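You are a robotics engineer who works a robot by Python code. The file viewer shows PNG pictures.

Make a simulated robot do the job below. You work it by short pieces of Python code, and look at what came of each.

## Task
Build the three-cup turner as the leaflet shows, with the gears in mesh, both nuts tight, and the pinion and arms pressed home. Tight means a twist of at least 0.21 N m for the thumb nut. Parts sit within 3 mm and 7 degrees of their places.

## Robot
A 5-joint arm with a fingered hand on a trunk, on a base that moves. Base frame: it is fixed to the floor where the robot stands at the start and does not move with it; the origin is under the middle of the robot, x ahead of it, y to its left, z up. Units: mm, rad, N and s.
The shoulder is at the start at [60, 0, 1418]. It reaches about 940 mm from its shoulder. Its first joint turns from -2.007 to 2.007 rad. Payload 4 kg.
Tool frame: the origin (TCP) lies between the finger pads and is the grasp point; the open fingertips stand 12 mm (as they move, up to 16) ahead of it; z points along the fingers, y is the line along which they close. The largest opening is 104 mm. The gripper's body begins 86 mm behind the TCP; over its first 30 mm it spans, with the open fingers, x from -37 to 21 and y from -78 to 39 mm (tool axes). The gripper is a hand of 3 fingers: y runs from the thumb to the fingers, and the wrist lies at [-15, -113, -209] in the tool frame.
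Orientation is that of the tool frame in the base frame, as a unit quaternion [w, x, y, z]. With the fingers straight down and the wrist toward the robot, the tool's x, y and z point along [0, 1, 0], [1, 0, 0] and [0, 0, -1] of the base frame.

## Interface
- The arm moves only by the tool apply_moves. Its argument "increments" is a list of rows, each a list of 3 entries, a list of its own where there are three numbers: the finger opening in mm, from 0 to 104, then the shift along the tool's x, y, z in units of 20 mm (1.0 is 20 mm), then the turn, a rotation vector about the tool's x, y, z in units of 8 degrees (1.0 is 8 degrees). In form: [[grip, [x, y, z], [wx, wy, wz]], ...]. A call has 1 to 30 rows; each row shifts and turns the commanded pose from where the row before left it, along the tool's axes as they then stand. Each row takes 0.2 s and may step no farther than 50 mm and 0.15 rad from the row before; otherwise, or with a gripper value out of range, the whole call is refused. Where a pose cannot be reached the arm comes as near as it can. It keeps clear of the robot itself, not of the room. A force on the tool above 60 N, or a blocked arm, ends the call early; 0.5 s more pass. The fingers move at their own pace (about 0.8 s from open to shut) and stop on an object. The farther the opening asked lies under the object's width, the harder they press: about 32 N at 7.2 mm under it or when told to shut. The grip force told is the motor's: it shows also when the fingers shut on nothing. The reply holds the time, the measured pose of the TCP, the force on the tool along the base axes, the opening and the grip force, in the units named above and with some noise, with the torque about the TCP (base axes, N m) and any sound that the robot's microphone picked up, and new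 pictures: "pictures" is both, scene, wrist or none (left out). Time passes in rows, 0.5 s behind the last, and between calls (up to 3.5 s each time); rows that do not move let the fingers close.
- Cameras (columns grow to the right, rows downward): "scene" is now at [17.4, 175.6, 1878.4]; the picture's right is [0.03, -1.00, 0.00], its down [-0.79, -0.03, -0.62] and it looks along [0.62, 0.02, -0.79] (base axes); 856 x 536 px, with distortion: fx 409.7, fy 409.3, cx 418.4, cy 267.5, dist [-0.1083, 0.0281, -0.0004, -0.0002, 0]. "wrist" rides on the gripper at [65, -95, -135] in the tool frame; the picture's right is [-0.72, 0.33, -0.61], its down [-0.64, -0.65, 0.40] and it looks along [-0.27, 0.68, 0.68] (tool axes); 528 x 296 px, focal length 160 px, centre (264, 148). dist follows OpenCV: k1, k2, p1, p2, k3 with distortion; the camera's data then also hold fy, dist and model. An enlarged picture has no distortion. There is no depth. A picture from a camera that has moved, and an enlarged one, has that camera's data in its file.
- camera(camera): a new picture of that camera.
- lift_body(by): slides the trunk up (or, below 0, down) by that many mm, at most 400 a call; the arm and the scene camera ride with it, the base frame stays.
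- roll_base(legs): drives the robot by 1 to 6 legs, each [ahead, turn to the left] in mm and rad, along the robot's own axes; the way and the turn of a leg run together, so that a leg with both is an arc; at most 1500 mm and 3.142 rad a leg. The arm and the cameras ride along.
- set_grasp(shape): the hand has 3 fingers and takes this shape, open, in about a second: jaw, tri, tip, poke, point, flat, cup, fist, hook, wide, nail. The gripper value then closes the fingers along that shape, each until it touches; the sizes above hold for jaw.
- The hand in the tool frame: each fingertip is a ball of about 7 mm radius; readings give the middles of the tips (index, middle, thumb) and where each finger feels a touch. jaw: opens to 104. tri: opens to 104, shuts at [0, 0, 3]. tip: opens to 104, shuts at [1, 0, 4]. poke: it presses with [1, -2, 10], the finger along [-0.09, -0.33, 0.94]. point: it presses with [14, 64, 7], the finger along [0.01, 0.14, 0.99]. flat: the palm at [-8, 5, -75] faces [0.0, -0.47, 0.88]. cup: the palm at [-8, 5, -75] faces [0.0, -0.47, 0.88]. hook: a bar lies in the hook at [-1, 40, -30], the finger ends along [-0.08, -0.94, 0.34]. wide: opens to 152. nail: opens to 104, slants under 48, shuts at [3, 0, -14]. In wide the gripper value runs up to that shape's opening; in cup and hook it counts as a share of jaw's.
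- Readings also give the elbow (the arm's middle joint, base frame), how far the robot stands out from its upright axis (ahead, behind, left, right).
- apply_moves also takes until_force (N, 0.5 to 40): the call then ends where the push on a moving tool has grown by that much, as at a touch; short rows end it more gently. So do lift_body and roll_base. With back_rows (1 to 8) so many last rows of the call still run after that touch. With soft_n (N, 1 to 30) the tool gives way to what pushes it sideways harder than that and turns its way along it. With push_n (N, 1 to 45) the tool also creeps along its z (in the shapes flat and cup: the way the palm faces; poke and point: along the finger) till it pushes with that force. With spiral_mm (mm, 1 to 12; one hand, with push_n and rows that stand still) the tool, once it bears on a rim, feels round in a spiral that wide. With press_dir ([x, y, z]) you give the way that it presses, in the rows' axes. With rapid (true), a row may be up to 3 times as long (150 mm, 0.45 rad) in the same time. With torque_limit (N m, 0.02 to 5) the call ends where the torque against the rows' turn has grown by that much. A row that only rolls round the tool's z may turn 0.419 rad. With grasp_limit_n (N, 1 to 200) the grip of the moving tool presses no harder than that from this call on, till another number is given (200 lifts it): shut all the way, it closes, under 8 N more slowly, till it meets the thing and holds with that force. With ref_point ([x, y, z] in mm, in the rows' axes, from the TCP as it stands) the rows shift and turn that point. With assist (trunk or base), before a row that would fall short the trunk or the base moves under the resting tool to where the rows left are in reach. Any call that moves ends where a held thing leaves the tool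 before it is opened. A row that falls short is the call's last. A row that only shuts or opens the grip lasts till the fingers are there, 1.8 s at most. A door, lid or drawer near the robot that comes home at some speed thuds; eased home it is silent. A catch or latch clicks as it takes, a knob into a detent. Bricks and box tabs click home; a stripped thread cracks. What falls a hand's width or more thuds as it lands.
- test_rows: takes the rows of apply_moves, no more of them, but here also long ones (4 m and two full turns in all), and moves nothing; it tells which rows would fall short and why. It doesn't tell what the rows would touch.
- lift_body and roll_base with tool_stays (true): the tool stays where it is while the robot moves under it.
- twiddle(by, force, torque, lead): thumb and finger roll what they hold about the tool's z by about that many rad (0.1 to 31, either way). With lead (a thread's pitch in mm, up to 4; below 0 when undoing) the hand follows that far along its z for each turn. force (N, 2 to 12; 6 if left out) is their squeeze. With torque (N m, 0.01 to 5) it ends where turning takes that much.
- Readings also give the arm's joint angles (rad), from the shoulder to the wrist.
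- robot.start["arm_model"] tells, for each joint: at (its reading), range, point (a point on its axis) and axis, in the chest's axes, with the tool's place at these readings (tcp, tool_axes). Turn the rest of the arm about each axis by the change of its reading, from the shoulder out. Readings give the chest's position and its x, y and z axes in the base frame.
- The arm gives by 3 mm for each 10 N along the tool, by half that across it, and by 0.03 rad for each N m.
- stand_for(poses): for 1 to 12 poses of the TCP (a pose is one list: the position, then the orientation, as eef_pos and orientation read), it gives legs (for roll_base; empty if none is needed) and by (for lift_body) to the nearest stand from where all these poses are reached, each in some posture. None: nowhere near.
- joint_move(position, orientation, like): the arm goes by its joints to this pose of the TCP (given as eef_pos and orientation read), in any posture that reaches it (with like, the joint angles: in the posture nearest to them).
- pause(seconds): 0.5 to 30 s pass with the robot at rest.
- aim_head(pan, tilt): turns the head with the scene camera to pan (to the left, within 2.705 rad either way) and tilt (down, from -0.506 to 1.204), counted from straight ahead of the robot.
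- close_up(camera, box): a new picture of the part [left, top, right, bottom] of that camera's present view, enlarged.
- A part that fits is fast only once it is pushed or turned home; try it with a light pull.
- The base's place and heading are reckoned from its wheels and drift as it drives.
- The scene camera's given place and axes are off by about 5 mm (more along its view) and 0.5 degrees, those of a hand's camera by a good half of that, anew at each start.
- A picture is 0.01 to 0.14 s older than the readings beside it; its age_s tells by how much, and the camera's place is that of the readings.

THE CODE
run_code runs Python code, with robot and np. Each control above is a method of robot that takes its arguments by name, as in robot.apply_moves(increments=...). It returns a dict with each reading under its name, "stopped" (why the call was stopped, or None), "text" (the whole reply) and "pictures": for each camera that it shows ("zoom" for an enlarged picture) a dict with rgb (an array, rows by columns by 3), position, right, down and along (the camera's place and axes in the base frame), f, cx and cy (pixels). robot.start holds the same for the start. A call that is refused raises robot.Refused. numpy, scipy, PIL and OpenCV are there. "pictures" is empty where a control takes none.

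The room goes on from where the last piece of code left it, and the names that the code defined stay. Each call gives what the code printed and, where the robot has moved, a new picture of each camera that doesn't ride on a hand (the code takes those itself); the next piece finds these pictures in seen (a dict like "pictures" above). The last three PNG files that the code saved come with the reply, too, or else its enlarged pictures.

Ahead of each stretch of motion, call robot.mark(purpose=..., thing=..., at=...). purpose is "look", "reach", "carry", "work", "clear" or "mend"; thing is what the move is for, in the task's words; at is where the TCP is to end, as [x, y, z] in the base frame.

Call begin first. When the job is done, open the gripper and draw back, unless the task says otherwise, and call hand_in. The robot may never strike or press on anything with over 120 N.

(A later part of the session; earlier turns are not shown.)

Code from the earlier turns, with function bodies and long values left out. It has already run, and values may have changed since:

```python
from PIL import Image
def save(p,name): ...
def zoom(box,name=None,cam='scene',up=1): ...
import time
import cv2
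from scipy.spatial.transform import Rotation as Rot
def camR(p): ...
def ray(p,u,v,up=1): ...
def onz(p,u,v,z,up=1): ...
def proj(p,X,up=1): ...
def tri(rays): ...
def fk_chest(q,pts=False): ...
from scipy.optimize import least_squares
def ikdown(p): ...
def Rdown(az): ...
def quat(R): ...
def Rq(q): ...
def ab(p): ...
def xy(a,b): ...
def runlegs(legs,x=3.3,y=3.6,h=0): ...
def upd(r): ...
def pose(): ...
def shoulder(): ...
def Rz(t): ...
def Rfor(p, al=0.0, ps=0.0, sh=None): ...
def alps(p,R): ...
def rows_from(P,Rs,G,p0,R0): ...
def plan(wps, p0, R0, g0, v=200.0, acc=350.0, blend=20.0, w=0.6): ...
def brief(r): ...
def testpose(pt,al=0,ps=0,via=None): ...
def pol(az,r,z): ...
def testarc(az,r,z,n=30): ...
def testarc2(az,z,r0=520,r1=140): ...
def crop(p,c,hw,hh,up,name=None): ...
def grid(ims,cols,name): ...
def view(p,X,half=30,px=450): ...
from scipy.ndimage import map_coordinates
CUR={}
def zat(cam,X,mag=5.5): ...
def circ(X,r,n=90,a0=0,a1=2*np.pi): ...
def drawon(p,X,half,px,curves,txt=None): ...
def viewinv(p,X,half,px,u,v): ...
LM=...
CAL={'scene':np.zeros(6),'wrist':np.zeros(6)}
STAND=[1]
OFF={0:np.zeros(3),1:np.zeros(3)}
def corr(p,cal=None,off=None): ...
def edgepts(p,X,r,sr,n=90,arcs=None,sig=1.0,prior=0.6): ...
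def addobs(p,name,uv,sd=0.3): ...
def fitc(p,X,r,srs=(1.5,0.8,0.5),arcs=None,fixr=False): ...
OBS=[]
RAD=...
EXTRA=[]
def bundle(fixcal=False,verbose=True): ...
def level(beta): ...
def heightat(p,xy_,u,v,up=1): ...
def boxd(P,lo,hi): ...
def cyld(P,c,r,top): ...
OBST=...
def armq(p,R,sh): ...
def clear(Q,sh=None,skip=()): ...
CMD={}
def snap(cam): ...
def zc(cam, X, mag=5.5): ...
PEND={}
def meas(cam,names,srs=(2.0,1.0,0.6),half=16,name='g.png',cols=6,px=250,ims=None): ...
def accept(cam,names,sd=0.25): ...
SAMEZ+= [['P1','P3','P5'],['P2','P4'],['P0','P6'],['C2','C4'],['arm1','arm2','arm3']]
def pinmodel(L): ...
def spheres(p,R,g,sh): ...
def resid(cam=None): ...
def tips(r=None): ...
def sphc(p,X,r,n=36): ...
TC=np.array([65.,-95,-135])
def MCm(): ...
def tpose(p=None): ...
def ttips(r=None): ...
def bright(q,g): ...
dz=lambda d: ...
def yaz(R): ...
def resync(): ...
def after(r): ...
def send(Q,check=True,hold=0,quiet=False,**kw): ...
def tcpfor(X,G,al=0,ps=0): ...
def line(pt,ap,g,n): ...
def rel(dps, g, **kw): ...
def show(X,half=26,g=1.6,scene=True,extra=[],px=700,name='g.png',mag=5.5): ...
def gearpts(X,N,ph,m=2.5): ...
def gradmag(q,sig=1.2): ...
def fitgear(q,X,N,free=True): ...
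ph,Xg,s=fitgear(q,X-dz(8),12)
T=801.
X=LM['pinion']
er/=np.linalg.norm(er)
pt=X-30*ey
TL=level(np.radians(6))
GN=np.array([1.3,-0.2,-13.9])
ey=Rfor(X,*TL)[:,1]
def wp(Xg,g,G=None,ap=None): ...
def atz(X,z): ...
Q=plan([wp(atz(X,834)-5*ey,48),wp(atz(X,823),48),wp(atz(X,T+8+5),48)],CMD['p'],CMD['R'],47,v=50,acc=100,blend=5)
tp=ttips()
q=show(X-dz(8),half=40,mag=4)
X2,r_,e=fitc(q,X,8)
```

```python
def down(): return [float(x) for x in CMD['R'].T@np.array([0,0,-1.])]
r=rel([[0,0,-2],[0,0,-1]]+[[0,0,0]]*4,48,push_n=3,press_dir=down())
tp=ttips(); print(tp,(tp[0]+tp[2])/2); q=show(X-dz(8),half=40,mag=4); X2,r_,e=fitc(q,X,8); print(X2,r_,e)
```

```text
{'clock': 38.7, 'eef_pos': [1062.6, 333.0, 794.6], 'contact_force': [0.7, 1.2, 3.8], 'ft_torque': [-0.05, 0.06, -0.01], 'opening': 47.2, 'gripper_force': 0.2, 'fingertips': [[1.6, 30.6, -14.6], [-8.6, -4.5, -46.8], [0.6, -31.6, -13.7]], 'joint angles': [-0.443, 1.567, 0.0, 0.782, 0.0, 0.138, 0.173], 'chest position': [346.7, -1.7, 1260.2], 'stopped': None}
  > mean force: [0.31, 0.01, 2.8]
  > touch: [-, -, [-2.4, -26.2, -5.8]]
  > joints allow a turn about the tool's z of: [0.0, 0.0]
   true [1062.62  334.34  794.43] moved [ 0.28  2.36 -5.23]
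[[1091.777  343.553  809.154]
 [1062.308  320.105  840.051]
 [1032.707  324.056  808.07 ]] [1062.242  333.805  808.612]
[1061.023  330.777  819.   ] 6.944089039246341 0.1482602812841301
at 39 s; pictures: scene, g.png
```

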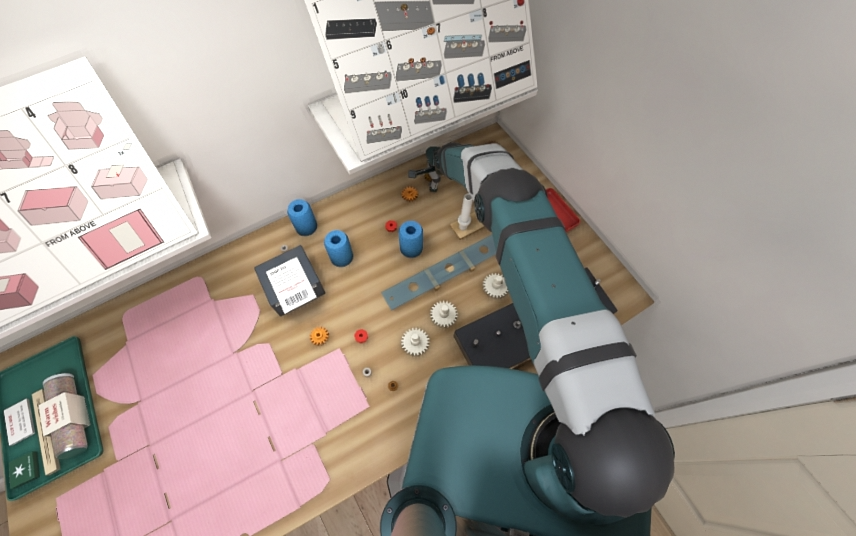

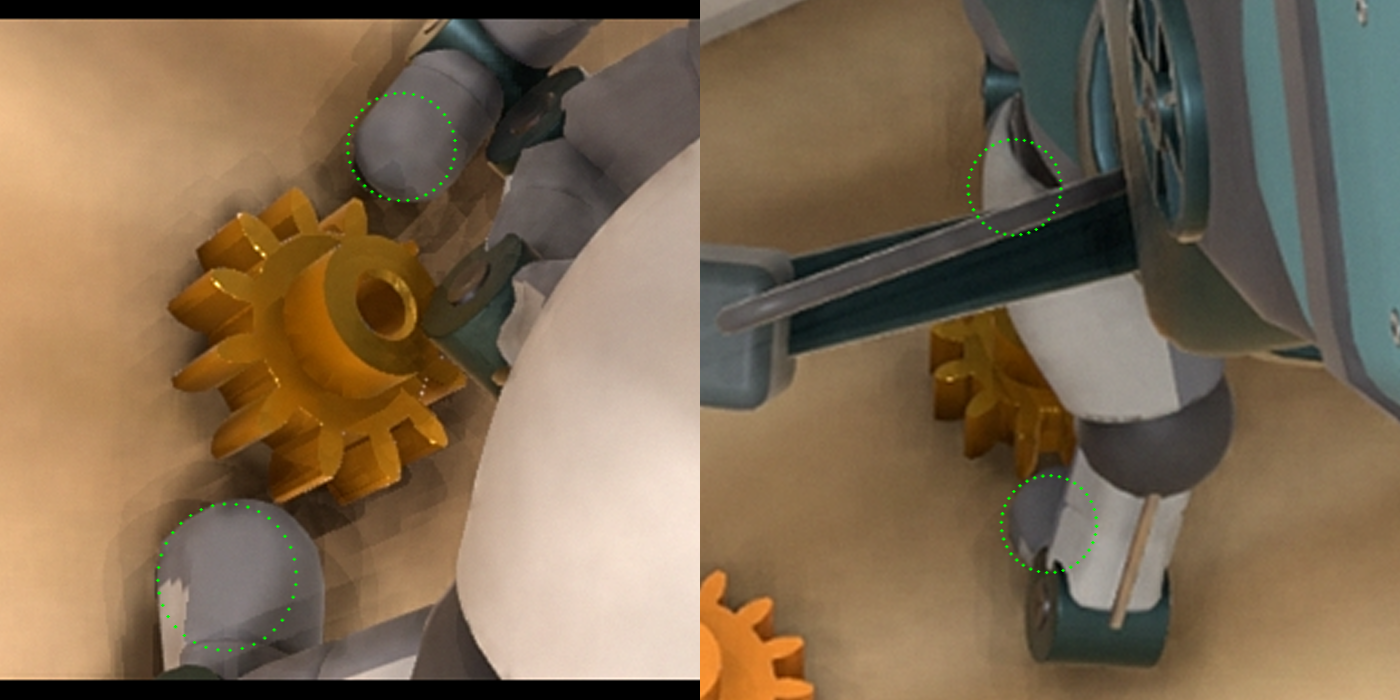

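```python
def findc(q,X,r,rng=4,step=0.4,arcs=None,also=()):
    # coarse search for a level circle of known radius, then the fine fit
    G=gradmag(q); best=(-1,None); C=np.vstack([circ([0,0,0],r,60)]+[circ([0,0,d],rr,60) for rr,d in also])
    for dx in np.arange(-rng,rng+.01,step):
        for dy in np.arange(-rng,rng+.01,step):
            uv=proj(q,C+np.array(X)+[dx,dy,0]); s=map_coordinates(G,[uv[:,1],uv[:,0]],order=1,cval=0).mean()
            if s>best[0]: best=(s,np.array(X)+[dx,dy,0])
    return fitc(q,best[1],r,srs=(0.5,0.35),arcs=arcs)
X2,r_,e=findc(q,X,8,also=[(4.1,0)]); print(X2,r_,e); print(fitgear(q,X2-dz(8),12))
p,R=tpose(); print('in tool',R.T@(X2-dz(11)-p))
```

```text
[1063.208  333.013  819.   ] 8.213065107386539 0.038426334709395465
(np.float64(2.8806200826441), array([1062.811,  333.086,  811.   ]), 1.32)
in tool [ -0.004   0.184 -13.651]
at 39 s; pictures: none, as the robot has not moved
```

```python
r=rel([[0,0,0]]*3,0,push_n=3,press_dir=down(),grasp_limit_n=10)
tp=ttips(); print(tp,(tp[0]+tp[2])/2); q=show(X-dz(8),half=40,mag=4); X2,r_,e=findc(q,X,8,also=[(4.1,0)]); print(X2,r_,e)
p,R=tpose(); print('in tool',R.T@(X2-p))
```

```text
{'clock': 40.9, 'eef_pos': [1062.8, 332.3, 792.2], 'contact_force': [-0.1, -1.7, 4.5], 'ft_torque': [0.01, 0.01, 0.02], 'opening': 26.0, 'gripper_force': 10.0, 'fingertips': [[2.5, 19.7, -13.2], [-9.4, -3.7, -57.4], [1.7, -22.1, -14.6]], 'joint angles': [-0.443, 1.571, 0.0, 0.782, 0.0, 0.133, 0.173], 'chest position': [346.6, -2.0, 1260.3], 'stopped': None}
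  > mean force: [-0.71, -0.91, 3.24]
  > touch: [[3.5, 15.7, -10.2], -, [2.8, -17.7, -9.7]]
  > joints allow a turn about the tool's z of: [0.0, 0.0]
   true [1061.8   332.34  793.49] moved [-0.82 -2.   -0.94]
[[1080.206  339.275  806.971]
 [1062.614  316.503  849.572]
 [1040.599  325.861  808.082]] [1060.403  332.568  807.527]
[1062.102  331.459  819.   ] 8.33124573200359 0.030105410059933755
in tool [  1.742   0.144 -25.468]
at 41 s; pictures: scene, g.png
```

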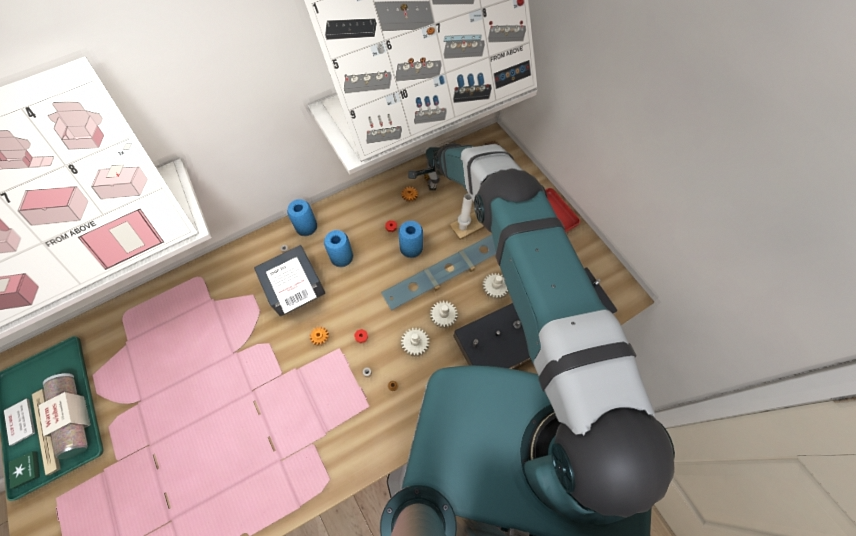

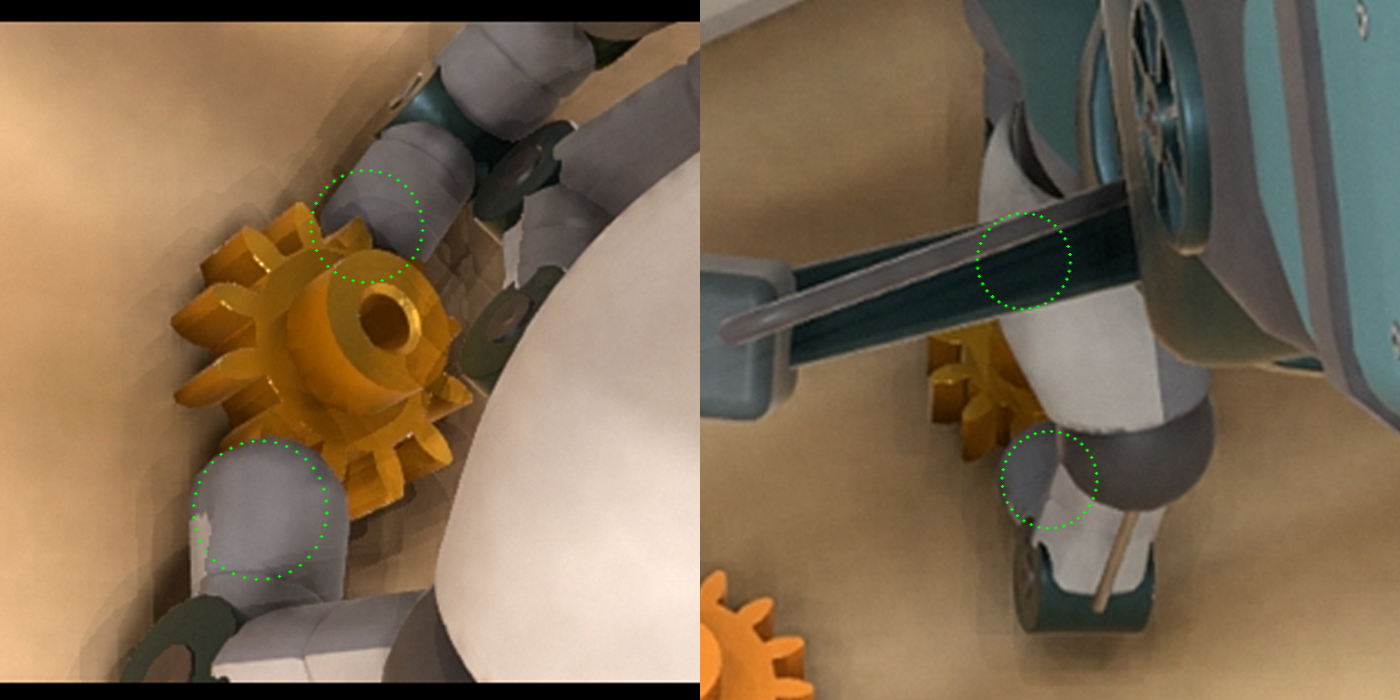

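```python
robot.mark(purpose='carry',thing='pinion',at=[673,-22,860])
HUB=R.T@(X2-p)
r=rel([[0,0,4],[-2*er[0],-2*er[1],5],[0,0,0],[0,0,0]],0,grasp_limit_n=16)
p,R=tpose(); Xh=p+R@HUB; q=show(Xh-dz(8),half=40,mag=4,extra=[(circ(Xh,8),(0,255,255))])
X2,r_,e=findc(q,Xh,8,also=[(4.1,0)]); print(R.T@(X2-p),HUB,r_,e); g=fitgear(q,X2-dz(8),12); print(g[0],g[1]-X2,g[2])
```

```text
{'clock': 41.8, 'eef_pos': [1061.5, 331.4, 800.4], 'contact_force': [0.2, -0.2, 0.2], 'ft_torque': [0.0, -0.02, 0.0], 'opening': 23.9, 'gripper_force': 16.6, 'fingertips': [[2.9, 17.9, -14.0], [-8.4, -1.2, -59.6], [2.4, -22.2, -14.6]], 'joint angles': [-0.443, 1.538, 0.0, 0.827, 0.0, 0.12, 0.173], 'chest position': [347.2, -1.5, 1260.2], 'stopped': None}
  > mean force: [-0.43, -0.11, -1.0]
  > touch: [[1.6, 15.3, -12.7], -, [3.2, -16.5, -11.4]]
  > joints allow a turn about the tool's z of: [0.0, 0.0]
   true [1061.26  329.89  800.64] moved [-0.54 -2.45  7.16]
[  2.459  -0.678 -25.397] [  1.742   0.144 -25.468] 8.385249244837228 0.06566790571314966
3.0065334002051327 [-0.195  0.152 -8.   ] 1.16
at 42 s; pictures: scene, g.png
```

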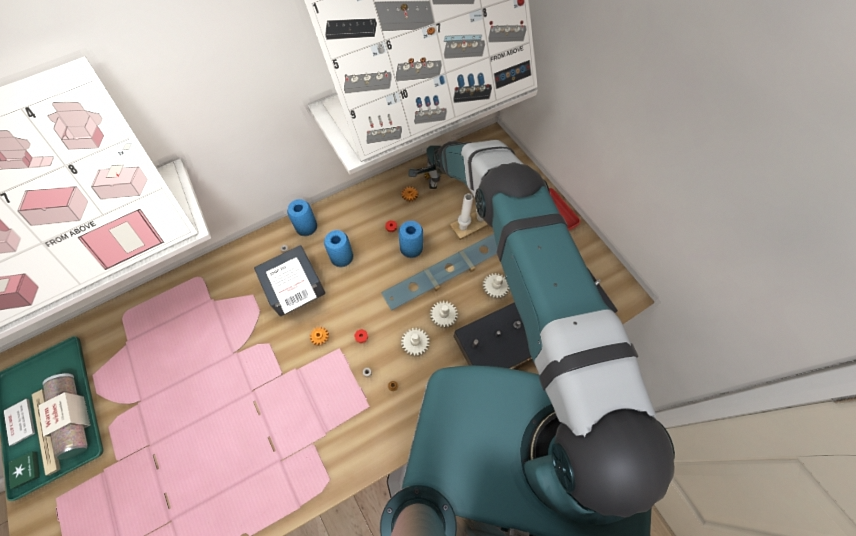

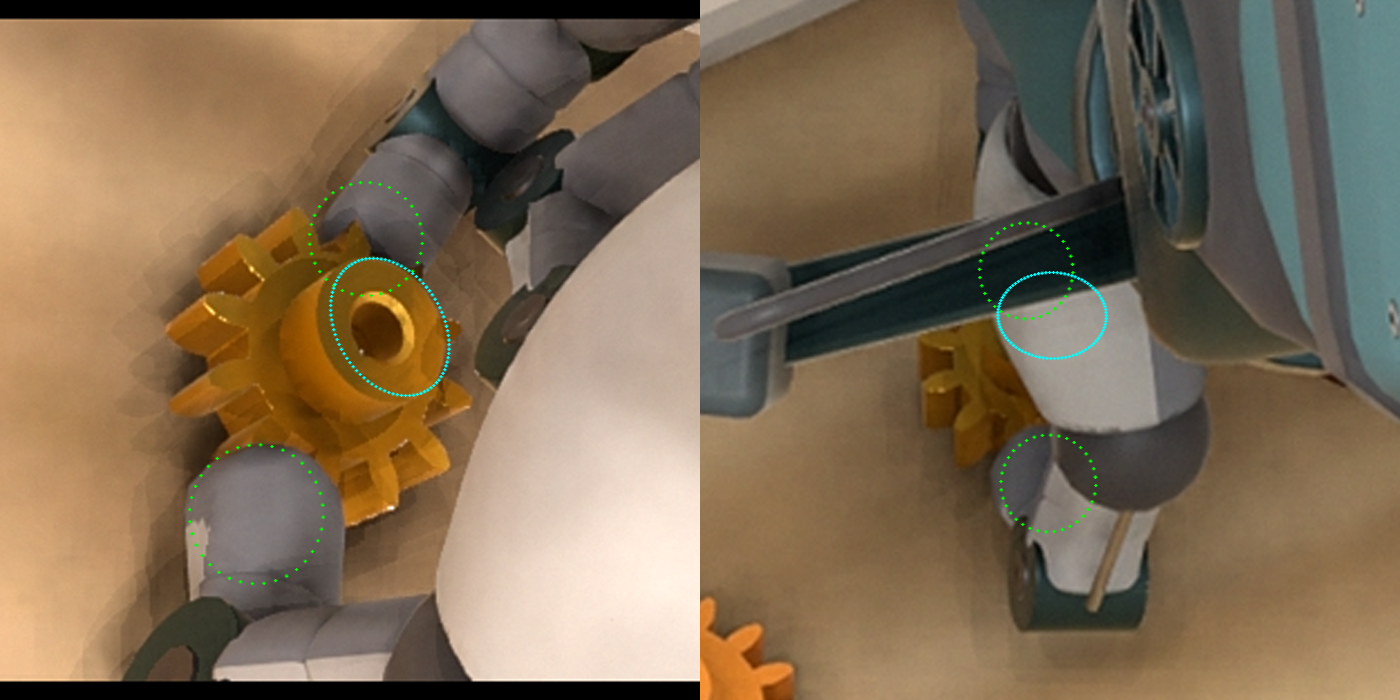

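```python
HUB=R.T@(X2-p)
p1=pol(14,385,890)
Q=plan([list(pol(27.3,690,820))+list(TL)+[0],list(pol(28.8,630,864))+list(TL)+[0],list(pol(30.3,560,905))+list(TL)+[0],list(pol(29,480,908))+list(TL)+[0],list(p1)+list(TL)+[0]],CMD['p'],CMD['R'],0,v=140,acc=200)
print(clear(Q)); B=Q[:,:3]+dz(6)
print('pinion clearance',{k:round((OBST[k](B)-18).min()) for k in ['arm1','foam3']},(cyld(B,LM['idlerA'],23,822)-18).min())
r=send(Q)
if not r['stopped']:
    r=upd(robot.lift_body(by=52,tool_stays=True)); brief(r); resync()
    w=CUR['wrist']; Image.fromarray(w['rgb']).resize((1584,888),Image.LANCZOS).save('w.png')
    p,R=tpose(); Xh=p+R@HUB; q=show(Xh-dz(8),half=40,mag=4,extra=[(circ(Xh,8),(0,255,255))])
```

```text
({'shelf': (22.4, 0, 32), 'leaflet': (39.8, 0, 32), 'arm1': (23.1, 10, 14), 'foam3': (35.5, 9, 15)}, 313, 661)
pinion clearance {'arm1': 41, 'foam3': 30} 23.803594442926126
{'clock': 46.2, 'eef_pos': [779.8, 93.4, 888.6], 'contact_force': [0.8, 1.0, -0.5], 'ft_torque': [0.01, -0.01, -0.01], 'opening': 23.1, 'gripper_force': 15.9, 'fingertips': [[3.2, 17.9, -12.9], [-8.4, -1.2, -59.6], [2.4, -22.2, -14.6]], 'joint angles': [-0.194, 0.862, 0.0, 2.428, 0.0, -0.801, 0.18], 'chest position': [347.1, -1.8, 1260.2], 'stopped': None}
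  > touch: [[3.0, 16.2, -13.0], -, [4.0, -16.6, -9.9]]
  > joints allow a turn about the tool's z of: [0.0, 0.0]
   true [778.46  93.46 889.29] err [-2.31  1.88 -0.71] [ 3.   0.2 -2.6]
{'clock': 47.6, 'eef_pos': [779.7, 93.8, 888.7], 'contact_force': [1.1, -0.3, -0.6], 'ft_torque': [-0.01, -0.01, -0.01], 'opening': 23.1, 'gripper_force': 16.3, 'fingertips': [[3.2, 17.9, -12.9], [-8.4, -1.2, -59.6], [2.1, -20.7, -13.7]], 'joint angles': [-0.195, 1.042, 0.0, 2.334, 0.0, -0.885, 0.18], 'chest position': [347.9, -1.5, 1311.3], 'stopped': None}
  > touch: [[3.6, 16.4, -12.7], -, [4.0, -17.1, -10.1]]
at 48 s; pictures: scene, w.png, g.png
```

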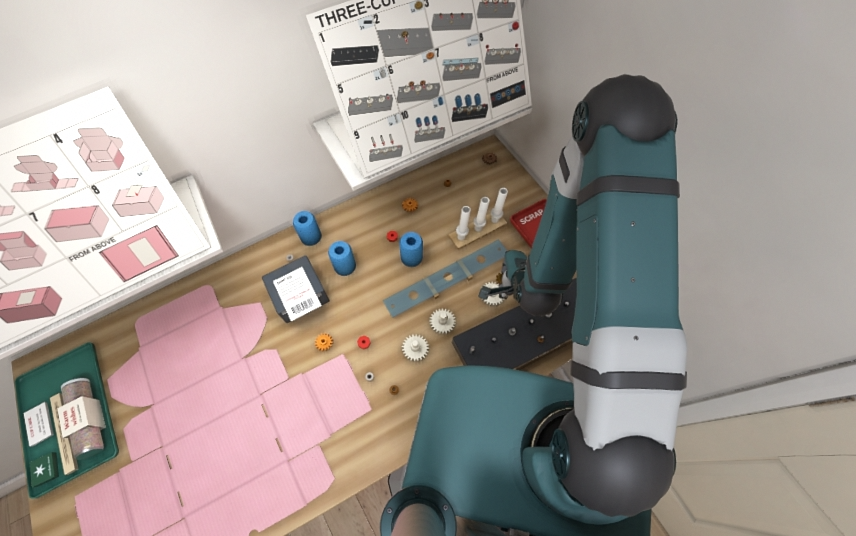

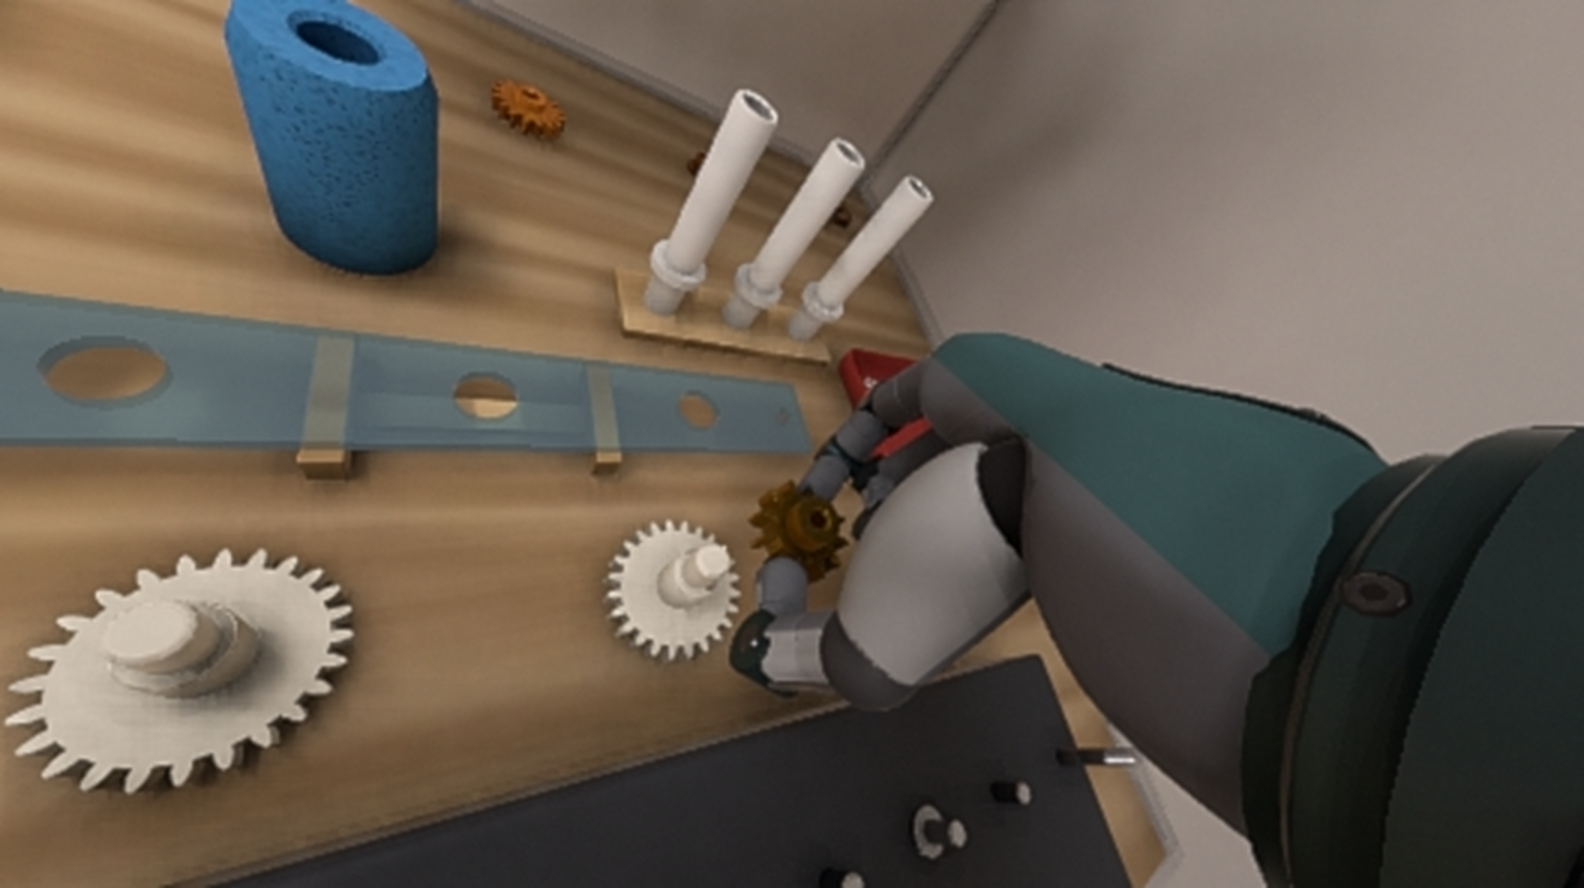

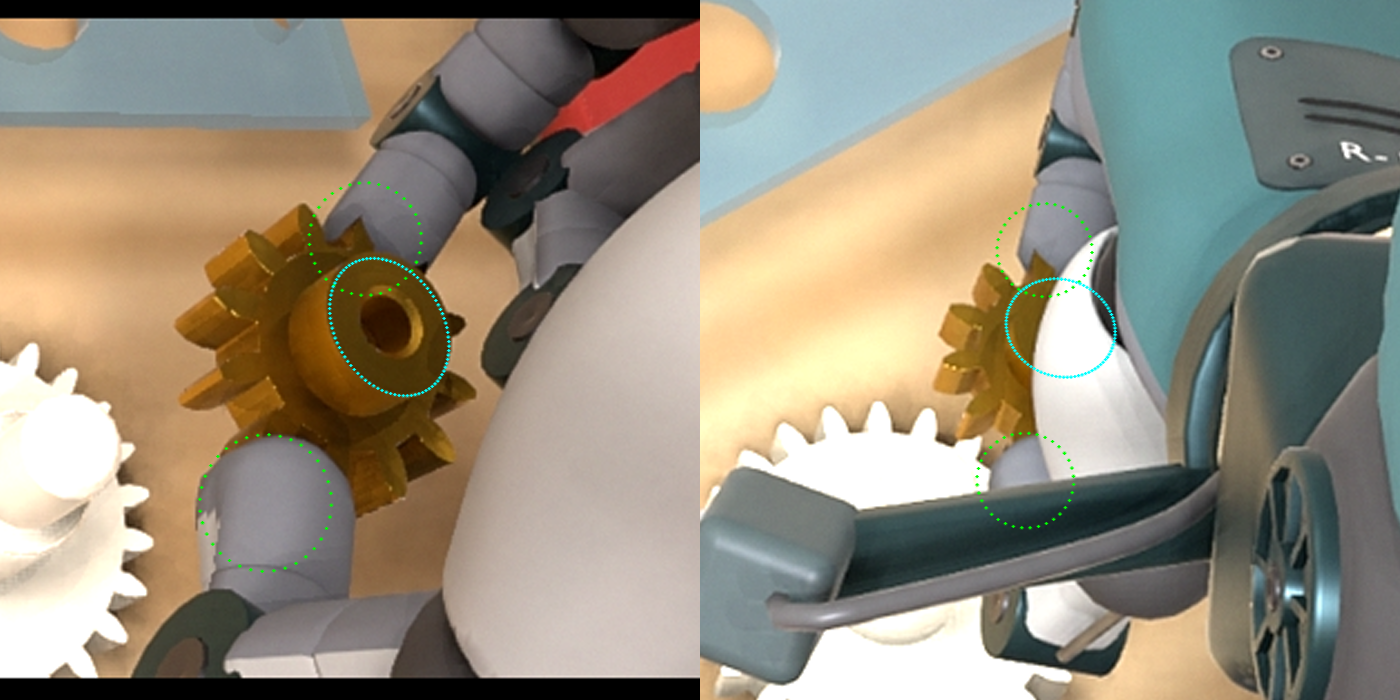

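```python
snap('scene')
ims=meas('wrist',['big1','big3','foam3','idlerA','P3','P4','C4','P5'],srs=(3,1,0.5))
ims=meas('scene',['P0','P1','P2','P3','PM','C2','CM','big2','big3','arm1','arm2','arm3','idlerA','bushA','spacerA','idlerB'],ims=ims)
```

```text
w big1 d [-0.37  2.49] r 7.45 e 0.11
w big3 d [-0.23  2.42] r 7.05 e 0.10
w foam3 d [0.09 2.99] r 10.95 e 0.03
w idlerA d [-0.23 -2.71] r 9.25 e 0.16
P3 out of view
w P4 d [-0.53  1.7 ] r 4.01 e 0.03
w C4 d [-0.5   1.65] r 8.07 e 0.01
w P5 d [-0.39  1.41] r 4.04 e 0.05
s P0 d [-0.12  0.01] r 3.98 e 0.09
s P1 d [ 0.01 -0.04] r 3.97 e 0.06
s P2 d [0.2  0.17] r 3.68 e 0.11
s P3 d [-0.08 -0.06] r 3.88 e 0.06
s PM d [ 0.03 -0.07] r 2.94 e 0.06
s C2 d [ 0.06 -0.13] r 8.04 e 0.05
s CM d [ 0.04 -0.16] r 6.99 e 0.05
s big2 d [-0.16 -0.07] r 6.96 e 0.06
s big3 d [ 0.01 -0.06] r 6.96 e 0.08
s arm1 d [-0.19 -0.07] r 7.82 e 0.04
s arm2 d [-0.75  1.29] r 8.96 e 0.12
s arm3 d [-1.02  1.5 ] r 8.97 e 0.12
s idlerA d [0.04 0.09] r 8.99 e 0.04
s bushA d [0.26 0.04] r 4.35 e 0.07
s spacerA d [-0.05  0.16] r 9.00 e 0.00
s idlerB d [-0.08 -0.08] r 8.98 e 0.04
at 48 s; pictures: g.png
```

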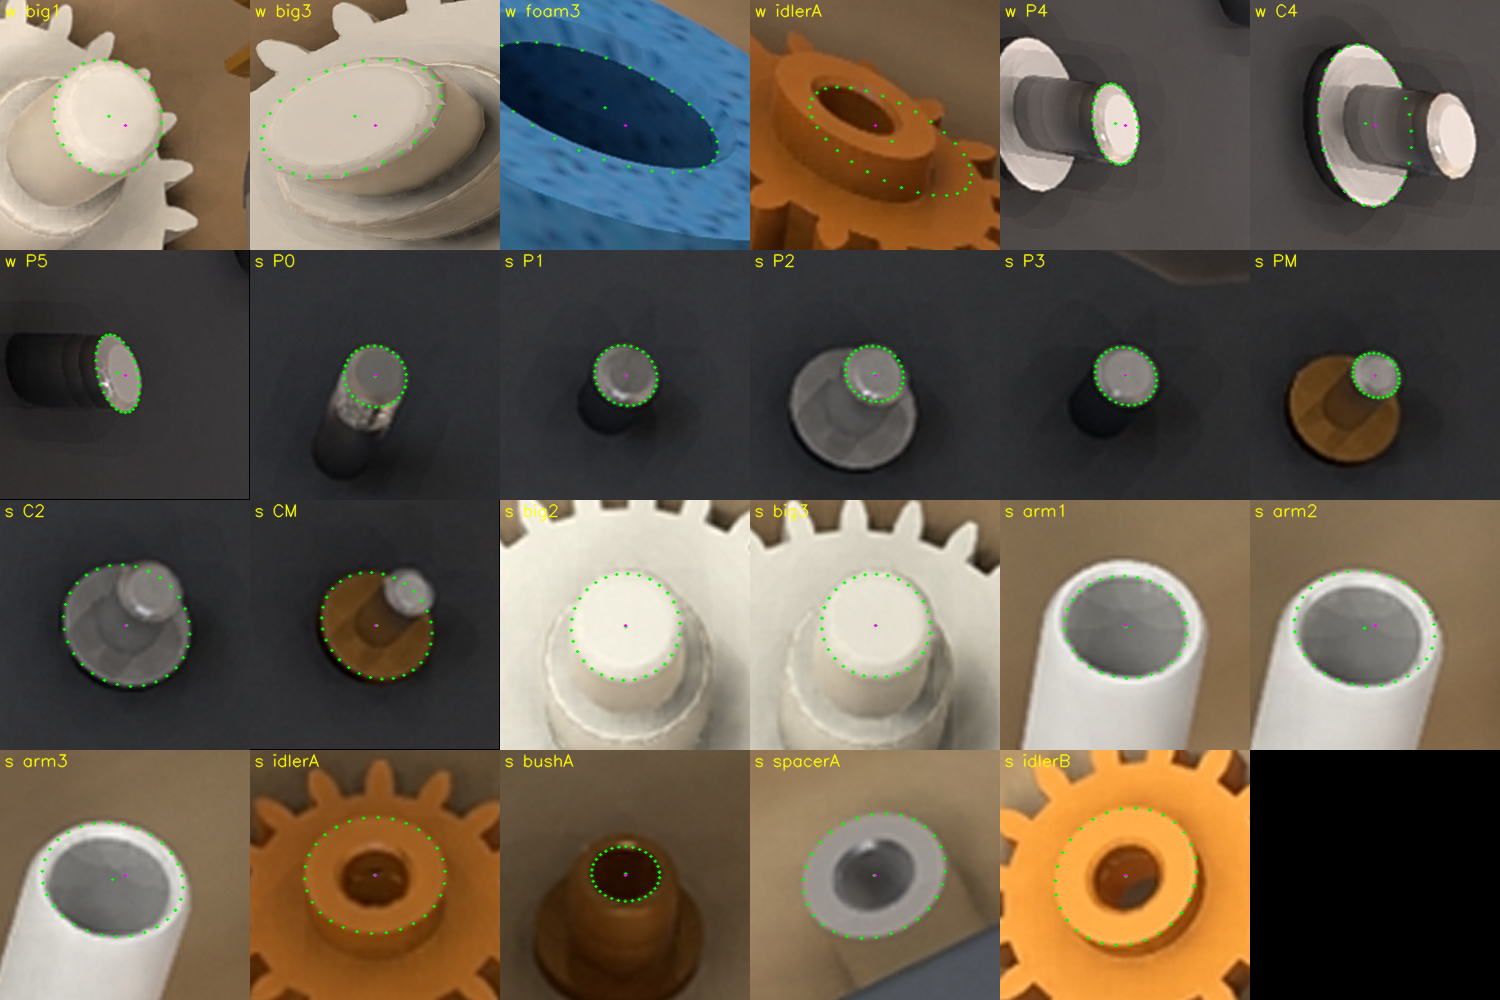

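```python
accept('wrist',['big1','big3','P4','C4','P5'],0.2); accept('wrist',['foam3'],0.4)
accept('scene',['P0','P1','P3','PM','C2','CM','big2','big3','arm1','idlerA','bushA','spacerA','idlerB'],0.2)
RAD.update(arm1=7.85,arm2=7.85,arm3=7.85)
for k in ['arm2','arm3']:
    z=PEND['scene',k][0]; X_,r_,e=findc(corr(z),LM[k],7.85,rng=2.5); print(k,r_,e); addobs(z,k,proj(corr(z),X_),0.2); LM[k]=X_
def tool2cam(Xt,cal):
    c=cal['wrist']; M=MCm(); pos=TC+M.T@c[:3]; R=(M.T@Rot.from_rotvec(c[3:]/1000).as_matrix()).T; return R@(np.array(Xt)-pos)
TOBS=[(np.array([2.6,-0.7,-24.7]),tool2cam([1.742,0.144,-25.468],CAL),0.7)]
ZFIX={'pinion0':(818,0.5)}
VN={}
def vkey(p): return (p['cam'],p['stand'],tuple(p['position']),tuple(p['along']),tuple(p['right']))
def jig(q,n):
    # a small error of the reported pose, about the TCP
    c=q['position']+170*np.array(q['along']); Z=Rot.from_rotvec(n[3:]/1000).as_matrix(); q=dict(q)
    q.update(position=c+Z@(q['position']-c)+n[:3],right=Z@q['right'],down=Z@q['down'],along=Z@q['along']); return q
def bundle(verbose=True):
    names=sorted({o[1] for o in OBS}); ix={n:i for i,n in enumerate(names)}; st=[s for s in OFF if s!=STAND[0]]
    groups={}
    for j,o in enumerate(OBS): groups.setdefault(vkey(o[0]),[]).append(j)
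    wv=[k for k in groups if k[0]=='wrist']; n0=12+3*len(st); n1=n0+6*len(wv)
    def unpack(x):
        cal={'scene':x[:6],'wrist':x[6:12]}; off={s:x[12+3*i:15+3*i] for i,s in enumerate(st)}; off[STAND[0]]=np.zeros(3)
        return cal,off,dict(zip(wv,x[n0:n1].reshape(-1,6))),x[n1:].reshape(-1,3)
    N=np.array([camR(o[0])@ray(o[0],*o[2])[1] for o in OBS]); N=N[:,:2]/N[:,2:]; SD=np.array([o[3] for o in OBS]); LI=np.array([ix[o[1]] for o in OBS]); cache={}
    def res(x):
        cal,off,vn,X=unpack(x); out=np.zeros((len(OBS),2))
        for k,js in groups.items():
            key=(k,cal[k[0]].tobytes(),off[k[1]].tobytes(),vn[k].tobytes() if k in vn else 0)
            if key not in cache:
                q=corr(OBS[js[0]][0],cal,off)
                if k in vn: q=jig(q,vn[k])
                cache[key]=(q['position'],np.array([q['right'],q['down'],q['along']]).T)
            pos,Rm=cache[key]; c=(X[LI[js]]-pos)@Rm
            out[js]=(c[:,:2]/c[:,2:]-N[js])*c[:,2:]*(c[:,2:]/np.linalg.norm(c,axis=1)[:,None])
        return out
    def f(x):
        cal,off,vn,X=unpack(x); r=[(res(x)/SD[:,None]).ravel(),cal['scene']/np.array([5,5,9,9,9,9]),cal['wrist']/np.array([3,3,5,5,5,5])]
        for s in st: r.append(off[s]/np.array([15,15,20]))
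        for n in vn.values(): r.append(n/np.array([.8,.8,.8,2,2,2]))
        for g in SAMEZ:
            zz=np.array([X[ix[n],2] for n in g if n in ix])
            if len(zz)>1: r.append((zz-zz.mean())/0.15)
        L={n:X[i] for n,i in ix.items()}
        for fn in EXTRA: r.append(np.atleast_1d(fn(L)))
        for n,(z,sd) in ZFIX.items(): r.append([(L[n][2]-z)/sd])
        for Xt,c0,sd in TOBS:
            c=tool2cam(Xt,cal); r.append((c[:2]/c[2]-c0[:2]/c0[2])*c[2]/sd)
        r.append((X-X0).ravel()/40); return np.concatenate(r)
    X0=np.array([LM[n] for n in names],float)
    s=least_squares(f,np.r_[CAL['scene'],CAL['wrist'],np.concatenate([OFF[s] for s in st]),np.concatenate([VN.get(k,np.zeros(6)) for k in wv]),X0.ravel()],loss='soft_l1',f_scale=2.5,max_nfev=25)
    cal,off,vn,X=unpack(s.x); sd=np.sqrt(np.diag(np.linalg.pinv(s.jac.T@s.jac))); c2,o2,_,SX=unpack(sd); R_=res(s.x)
    CAL.update(cal); OFF.update(off); VN.update(vn)
    for n,i in ix.items(): LM[n]=X[i]
    print('scene',cal['scene'].round(1),c2['scene'].round(1)); print('wrist',cal['wrist'].round(2),c2['wrist'].round(2)); print('off',{k:v.round(1) for k,v in off.items()},'rms',np.sqrt((R_**2).mean()))
    if verbose:
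        for k,v in vn.items(): print(np.array(k[2]),v.round(1))
        for n,i in ix.items(): print(n,X[i].round(2),SX[i].round(2),round(float(np.linalg.norm(R_[LI==i],axis=1).max()),2))
t0=time.time(); bundle(); print(time.time()-t0)
```

```text
arm2 7.819030656752976 0.09945772583868663
arm3 7.808828633282596 0.006265452004126759
scene [-0.2 -2.8  2.8  5.4  2.2  1.5] [1.1 0.9 1.1 0.6 0.8 1.3]
wrist [-1.23 -0.81  0.86  1.34 -4.78 -6.85] [0.65 0.63 0.89 1.33 1.46 1.69]
off {0: array([1.4, 0.5, 3.5]), 1: array([0., 0., 0.])} rms 0.08440029118414064
[ 470.9  147.2 1033.8] [-0.9  0.3 -0.3 -0.6 -0.2  0.1]
[ 122.6  147.9 1033.8] [ 0.1 -0.  -0.2 -0.9  0.1 -0.4]
[ 696.8  230.4 1113.5] [ 0.4  0.4 -0.3  0.7 -0.2 -0.6]
[ 697.   230.2 1113.7] [ 0.3  0.2  0.3  0.3 -0.3 -0. ]
[ 977.3  340.6 1000.9] [-0.5 -0.2  0.3 -0.1  0.1  0.2]
[1004.5  349.1  967.2] [-0.4 -0.  -0.3 -0.   0.   0. ]
[ 681.   139.1 1030.7] [ 0.7 -0.7 -0.   0.1  0.   1. ]
C2 [676.88  46.66 849.98] [0.79 0.7  0.85] 0.14
C4 [740.81 -30.22 849.99] [0.81 0.68 0.84] 0.02
CM [674.26 -20.57 849.95] [0.81 0.7  0.91] 0.09
P0 [607.64 129.85 885.82] [0.78 0.76 0.89] 0.04
P1 [644.9   85.11 861.05] [0.78 0.72 0.84] 0.17
P2 [676.88  46.67 864.13] [0.78 0.7  0.84] 0.11
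P3 [708.85   8.23 861.04] [0.79 0.68 0.83] 0.07
P4 [740.82 -30.21 864.11] [0.81 0.67 0.83] 0.03
P5 [772.81 -68.64 861.1 ] [0.83 0.67 0.83] 0.13
P6 [ 810.05 -113.38  885.83] [0.88 0.69 0.88] 0.11
PM [674.26 -20.56 864.94] [0.81 0.7  0.87] 0.07
arm1 [917.24 212.74 941.2 ] [2.36 0.69 3.41] 0.1
arm2 [955.45 173.3  941.2 ] [2.56 0.71 3.41] 0.0
arm3 [993.91 134.01 941.2 ] [2.71 0.76 3.41] 0.0
big1 [777.92 103.43 849.69] [0.77 0.68 0.73] 0.16
big2 [597.08 256.91 849.65] [0.76 0.78 0.73] 0.34
big3 [676.95 209.   849.65] [0.75 0.72 0.72] 0.09
bushA [1088.24  286.67  816.26] [1.   0.78 0.9 ] 0.29
bushB [490.87 279.25 816.29] [0.79 0.88 0.89] 0.45
foam1 [823.95 606.3  889.28] [0.98 0.83 0.68] 0.28
foam2 [762.58 487.83 889.26] [0.87 0.77 0.67] 0.12
foam3 [829.48 326.46 889.28] [0.78 0.69 0.67] 0.14
hole1 [721.38 293.52 819.24] [1.02 0.85 1.17] 0.02
idlerA [987.16 372.09 817.1 ] [0.85 0.73 0.72] 0.1
idlerB [556.45 471.68 817.14] [0.85 0.87 0.73] 0.52
nutA [874.68 391.22 817.32] [0.87 0.75 0.85] 0.03
nutB [578.66 377.5  817.32] [0.81 0.84 0.83] 0.17
pinion0 [1099.31  349.67  818.2 ] [0.85 0.76 0.48] 0.19
spacerA [743.43 631.06 820.79] [1.04 0.92 0.92] 0.07
spacerB [503.43 340.29 820.79] [0.81 0.89 0.91] 0.32
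4.2995970249176025
at 48 s; pictures: none, as the robot has not moved
```

```python
T=800.
_corr=corr
def corr(p,cal=None,off=None):
    q=_corr(p,cal,off)
    if cal is None and vkey(p) in VN: q=jig(q,VN[vkey(p)])
    return q
def tpose(p=None):
    p=CUR['wrist'] if p is None else p; R=camR(p).T@MCm(); t=np.array(p['position'])-R@TC
    if vkey(p) in VN:
        n=VN[vkey(p)]; q=_corr(p); c=q['position']+170*np.array(q['along']); Z=Rot.from_rotvec(n[3:]/1000).as_matrix(); t=c+Z@(t-c)+n[:3]; R=Z@R
    return t,R
def register(names,rng=3,keep=True,draw=True,ims=None,sd=0.12):
    # fit this wrist view to mapped landmarks
    w=CUR['wrist']; VN.pop(vkey(w),None); ob=[]; ims=[] if ims is None else ims
    for k in names:
        z=zc('wrist',LM[k])
        if z is None: print(k,'out of view'); continue
        q=corr(z); X,r_,e=findc(q,LM[k],RAD[k],rng=rng); ok=abs(r_-RAD[k])<0.35 and e<0.15
        print(' ',k,(X-LM[k])[:2].round(2),'r %.2f e %.2f'%(r_,e),'' if ok else 'REJECT')
        ims.append(drawon(q,LM[k],14,230,[(circ(X,r_,30),(0,255,0) if ok else (255,0,0))],k))
        if ok: ob.append((z,k,proj(q,X),_corr(z)))
    def f(n):
        r=[n/np.array([1,1,1,2.5,2.5,2.5])]
        for z,k,uv,q0 in ob:
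            q=jig(q0,n); r.append((proj(q,LM[k])-uv)*np.dot(LM[k]-q['position'],q['along'])/q['f']/sd*np.dot(ray(q,*uv)[1],q['along']))
        return np.concatenate(r)
    s=least_squares(f,np.zeros(6),loss='soft_l1',f_scale=2); VN[vkey(w)]=s.x; print('  jig',s.x.round(2),'max res',(abs(s.fun[6:]).max()*sd).round(2) if ob else None)
    if keep:
        for z,k,uv,q0 in ob: addobs(z,k,uv,0.2)
    CMD['p'],CMD['R']=tpose()
    if draw and ims: grid(ims,6,'reg.png')
    return ims
def inhand(Xt,r,also=(),rng=2.5,keepz=True):
    p,R=tpose(); Xh=p+R@np.array(Xt); q=corr(zc('wrist',Xh)); X,r_,e=findc(q,Xh,r,rng=rng,also=also); print('in hand',(R.T@(X-p)).round(2),'r %.2f e %.2f'%(r_,e)); return R.T@(X-p),X,q
resync(); HUB,Xh,q=inhand([2.4,-0.7,-24.7],8,also=[(4.1,0)])
g=fitgear(q,Xh-dz(8),12); print(g[0],g[1]-Xh,g[2])
pt=tcpfor(atz(LM['PM'],872+18),HUB,*TL)
Q=plan([list(pt+[12,14,6])+list(TL)+[0],list(pt)+list(TL)+[0]],CMD['p'],CMD['R'],0,v=120,acc=200,blend=10); print(clear(Q))
r=send(Q)
w=CUR['wrist']; Image.fromarray(w['rgb']).resize((1584,888),Image.LANCZOS).save('w.png')
```

```text
in hand [  3.48  -1.37 -24.58] r 8.25 e 0.06
18.444631543964356 [ 0.422  0.042 -8.   ] 1.53
({}, 283, 339)
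{'clock': 50.0, 'eef_pos': [675.8, -21.1, 864.4], 'contact_force': [-0.4, 0.5, -1.2], 'ft_torque': [-0.03, -0.03, -0.01], 'opening': 23.0, 'gripper_force': 15.3, 'fingertips': [[3.2, 17.9, -12.9], [-8.4, -1.2, -59.6], [2.1, -20.7, -13.7]], 'joint angles': [0.154, 1.262, 0.0, 2.522, 0.0, -1.288, 0.175], 'chest position': [347.8, -1.7, 1311.2], 'stopped': None}
  > touch: [[2.9, 15.7, -13.0], -, [4.1, -17.0, -10.8]]
  > joints allow a turn about the tool's z of: [0.0, 0.0]
   true [674.19 -22.3  864.76] err [-1.12 -0.5  -0.43] [ 2.   7.1 -2.4]
at 50 s; pictures: scene, w.png
```

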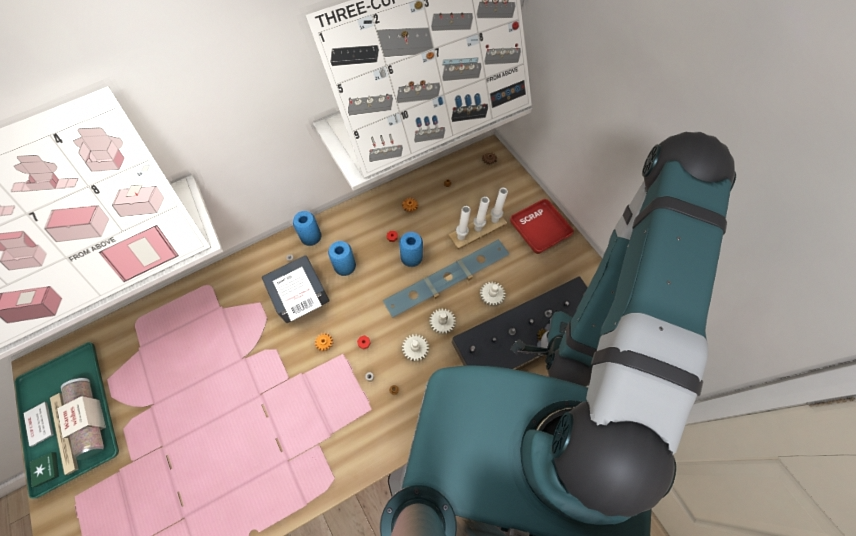

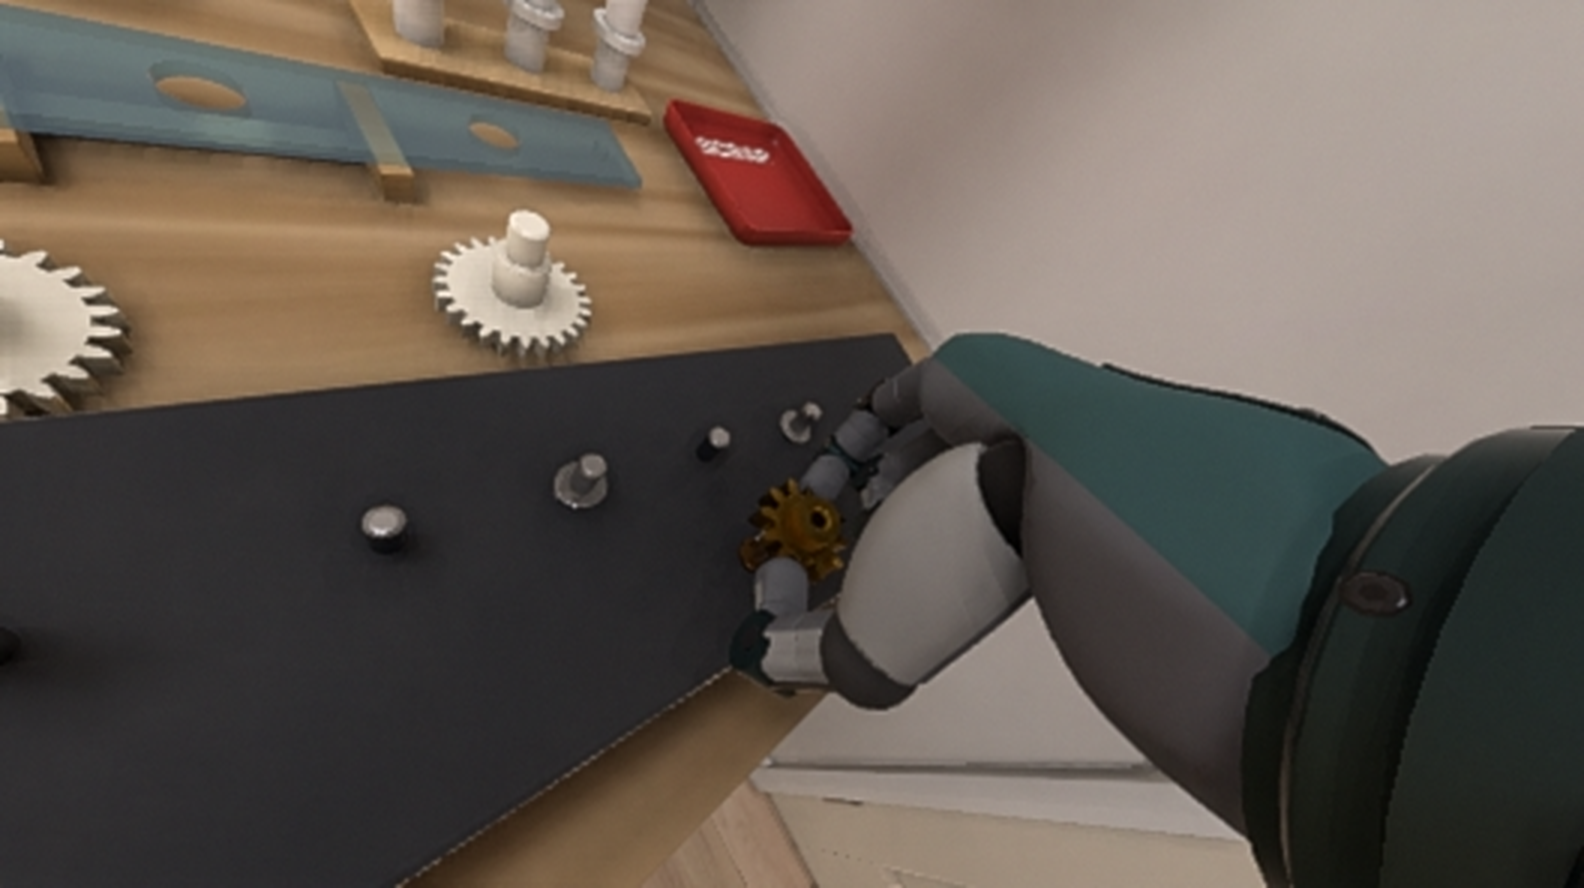

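```python
register(['P1','P2','C2','P3','P4','C4','big1'])
from scipy.optimize import minimize
def fitmodel(qs,model,X,x0=None,free=(0,1,2,3,4,5),steps=(0.4,0.4,0.6,1.5,1.5,1.),sig=1.2,prior=None):
    # model(phase) gives points about the origin; x = dx,dy,dz,tiltx,tilty (deg),phase (deg)
    x0=np.zeros(6) if x0 is None else np.array(x0,float); Gs=[gradmag(q,sig) for q in qs]; Gs=[G/np.percentile(G,95) for G in Gs]; free=list(free)
    def pts(x): return np.array(X)+x[:3]+model(x[5])@Rot.from_rotvec(np.radians([x[3],x[4],0])).as_matrix().T
    def sc(y):
        x=x0.copy(); x[free]=y; P=pts(x); s=0
        for q,G in zip(qs,Gs):
            uv=proj(q,P); s+=map_coordinates(G,[uv[:,1],uv[:,0]],order=1,cval=0).mean()
        return -s
    y=x0[free]
    for k in (1,0.5,0.25):
        y=minimize(sc,y,method='Nelder-Mead',options={'initial_simplex':np.vstack([y,y+np.diag(np.array(steps)[free]*k)]),'xatol':0.01,'fatol':1e-5,'maxiter':1500}).x
    x=x0.copy(); x[free]=y; return x,pts(x),-sc(y)
def m_pin(ph): return np.vstack([gearpts([0,0,10],12,ph),circ([0,0,18],8,70),circ([0,0,18],4.1,40)])
HUB,Xh,q=inhand(HUB,8,also=[(4.1,0)]); q=corr(zc('wrist',Xh-dz(8)))
g=fitgear(q,Xh-dz(8),12)
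snap('scene'); qs=corr(zc('scene',Xh-dz(8),7))
for d0 in (-3,0,3):
    o=(Xh-q['position']); o=o/np.linalg.norm(o)*d0
    x,P,s=fitmodel([q],m_pin,Xh-dz(18),[*o,0,0,g[0]]); print(x.round(2),s,'bottom',(Xh-dz(18)+x[:3]).round(2))
print('PM',LM['PM'])
grid([drawon(bright(v,1.8),Xh-dz(10),32,750,[(P,(0,255,0)),(circ(LM['CM'],7),(0,255,255))]) for v in (q,qs)],2,'g.png')
```

```text
P1 [-0.33  0.91] r 4.00 e 0.02 
  P2 [-0.25  0.74] r 3.98 e 0.03 
  C2 [-0.22  0.75] r 8.05 e 0.01 
  P3 [-0.08  0.59] r 4.00 e 0.02 
  P4 [0.04 0.44] r 4.03 e 0.04 
  C4 [0.01 0.46] r 8.09 e 0.04 
  big1 [0.55 1.05] r 7.33 e 0.07 
  jig [ 0.56 -0.74 -0.55 -1.35  1.48  0.15] max res 0.05
in hand [  3.5   -1.33 -24.58] r 8.20 e 0.07
[-0.26  0.36  1.02 -0.7  -1.1  29.01] 0.96184754 bottom [673.65 -21.47 872.1 ]
[-0.28  0.37  1.03 -0.71 -1.09 29.01] 0.9618442 bottom [673.64 -21.46 872.11]
[-0.27  0.34  1.02 -0.78 -1.1  28.96] 0.9618296 bottom [673.65 -21.49 872.11]
PM [674.255 -20.556 864.939]
at 50 s; pictures: reg.png, g.png
```

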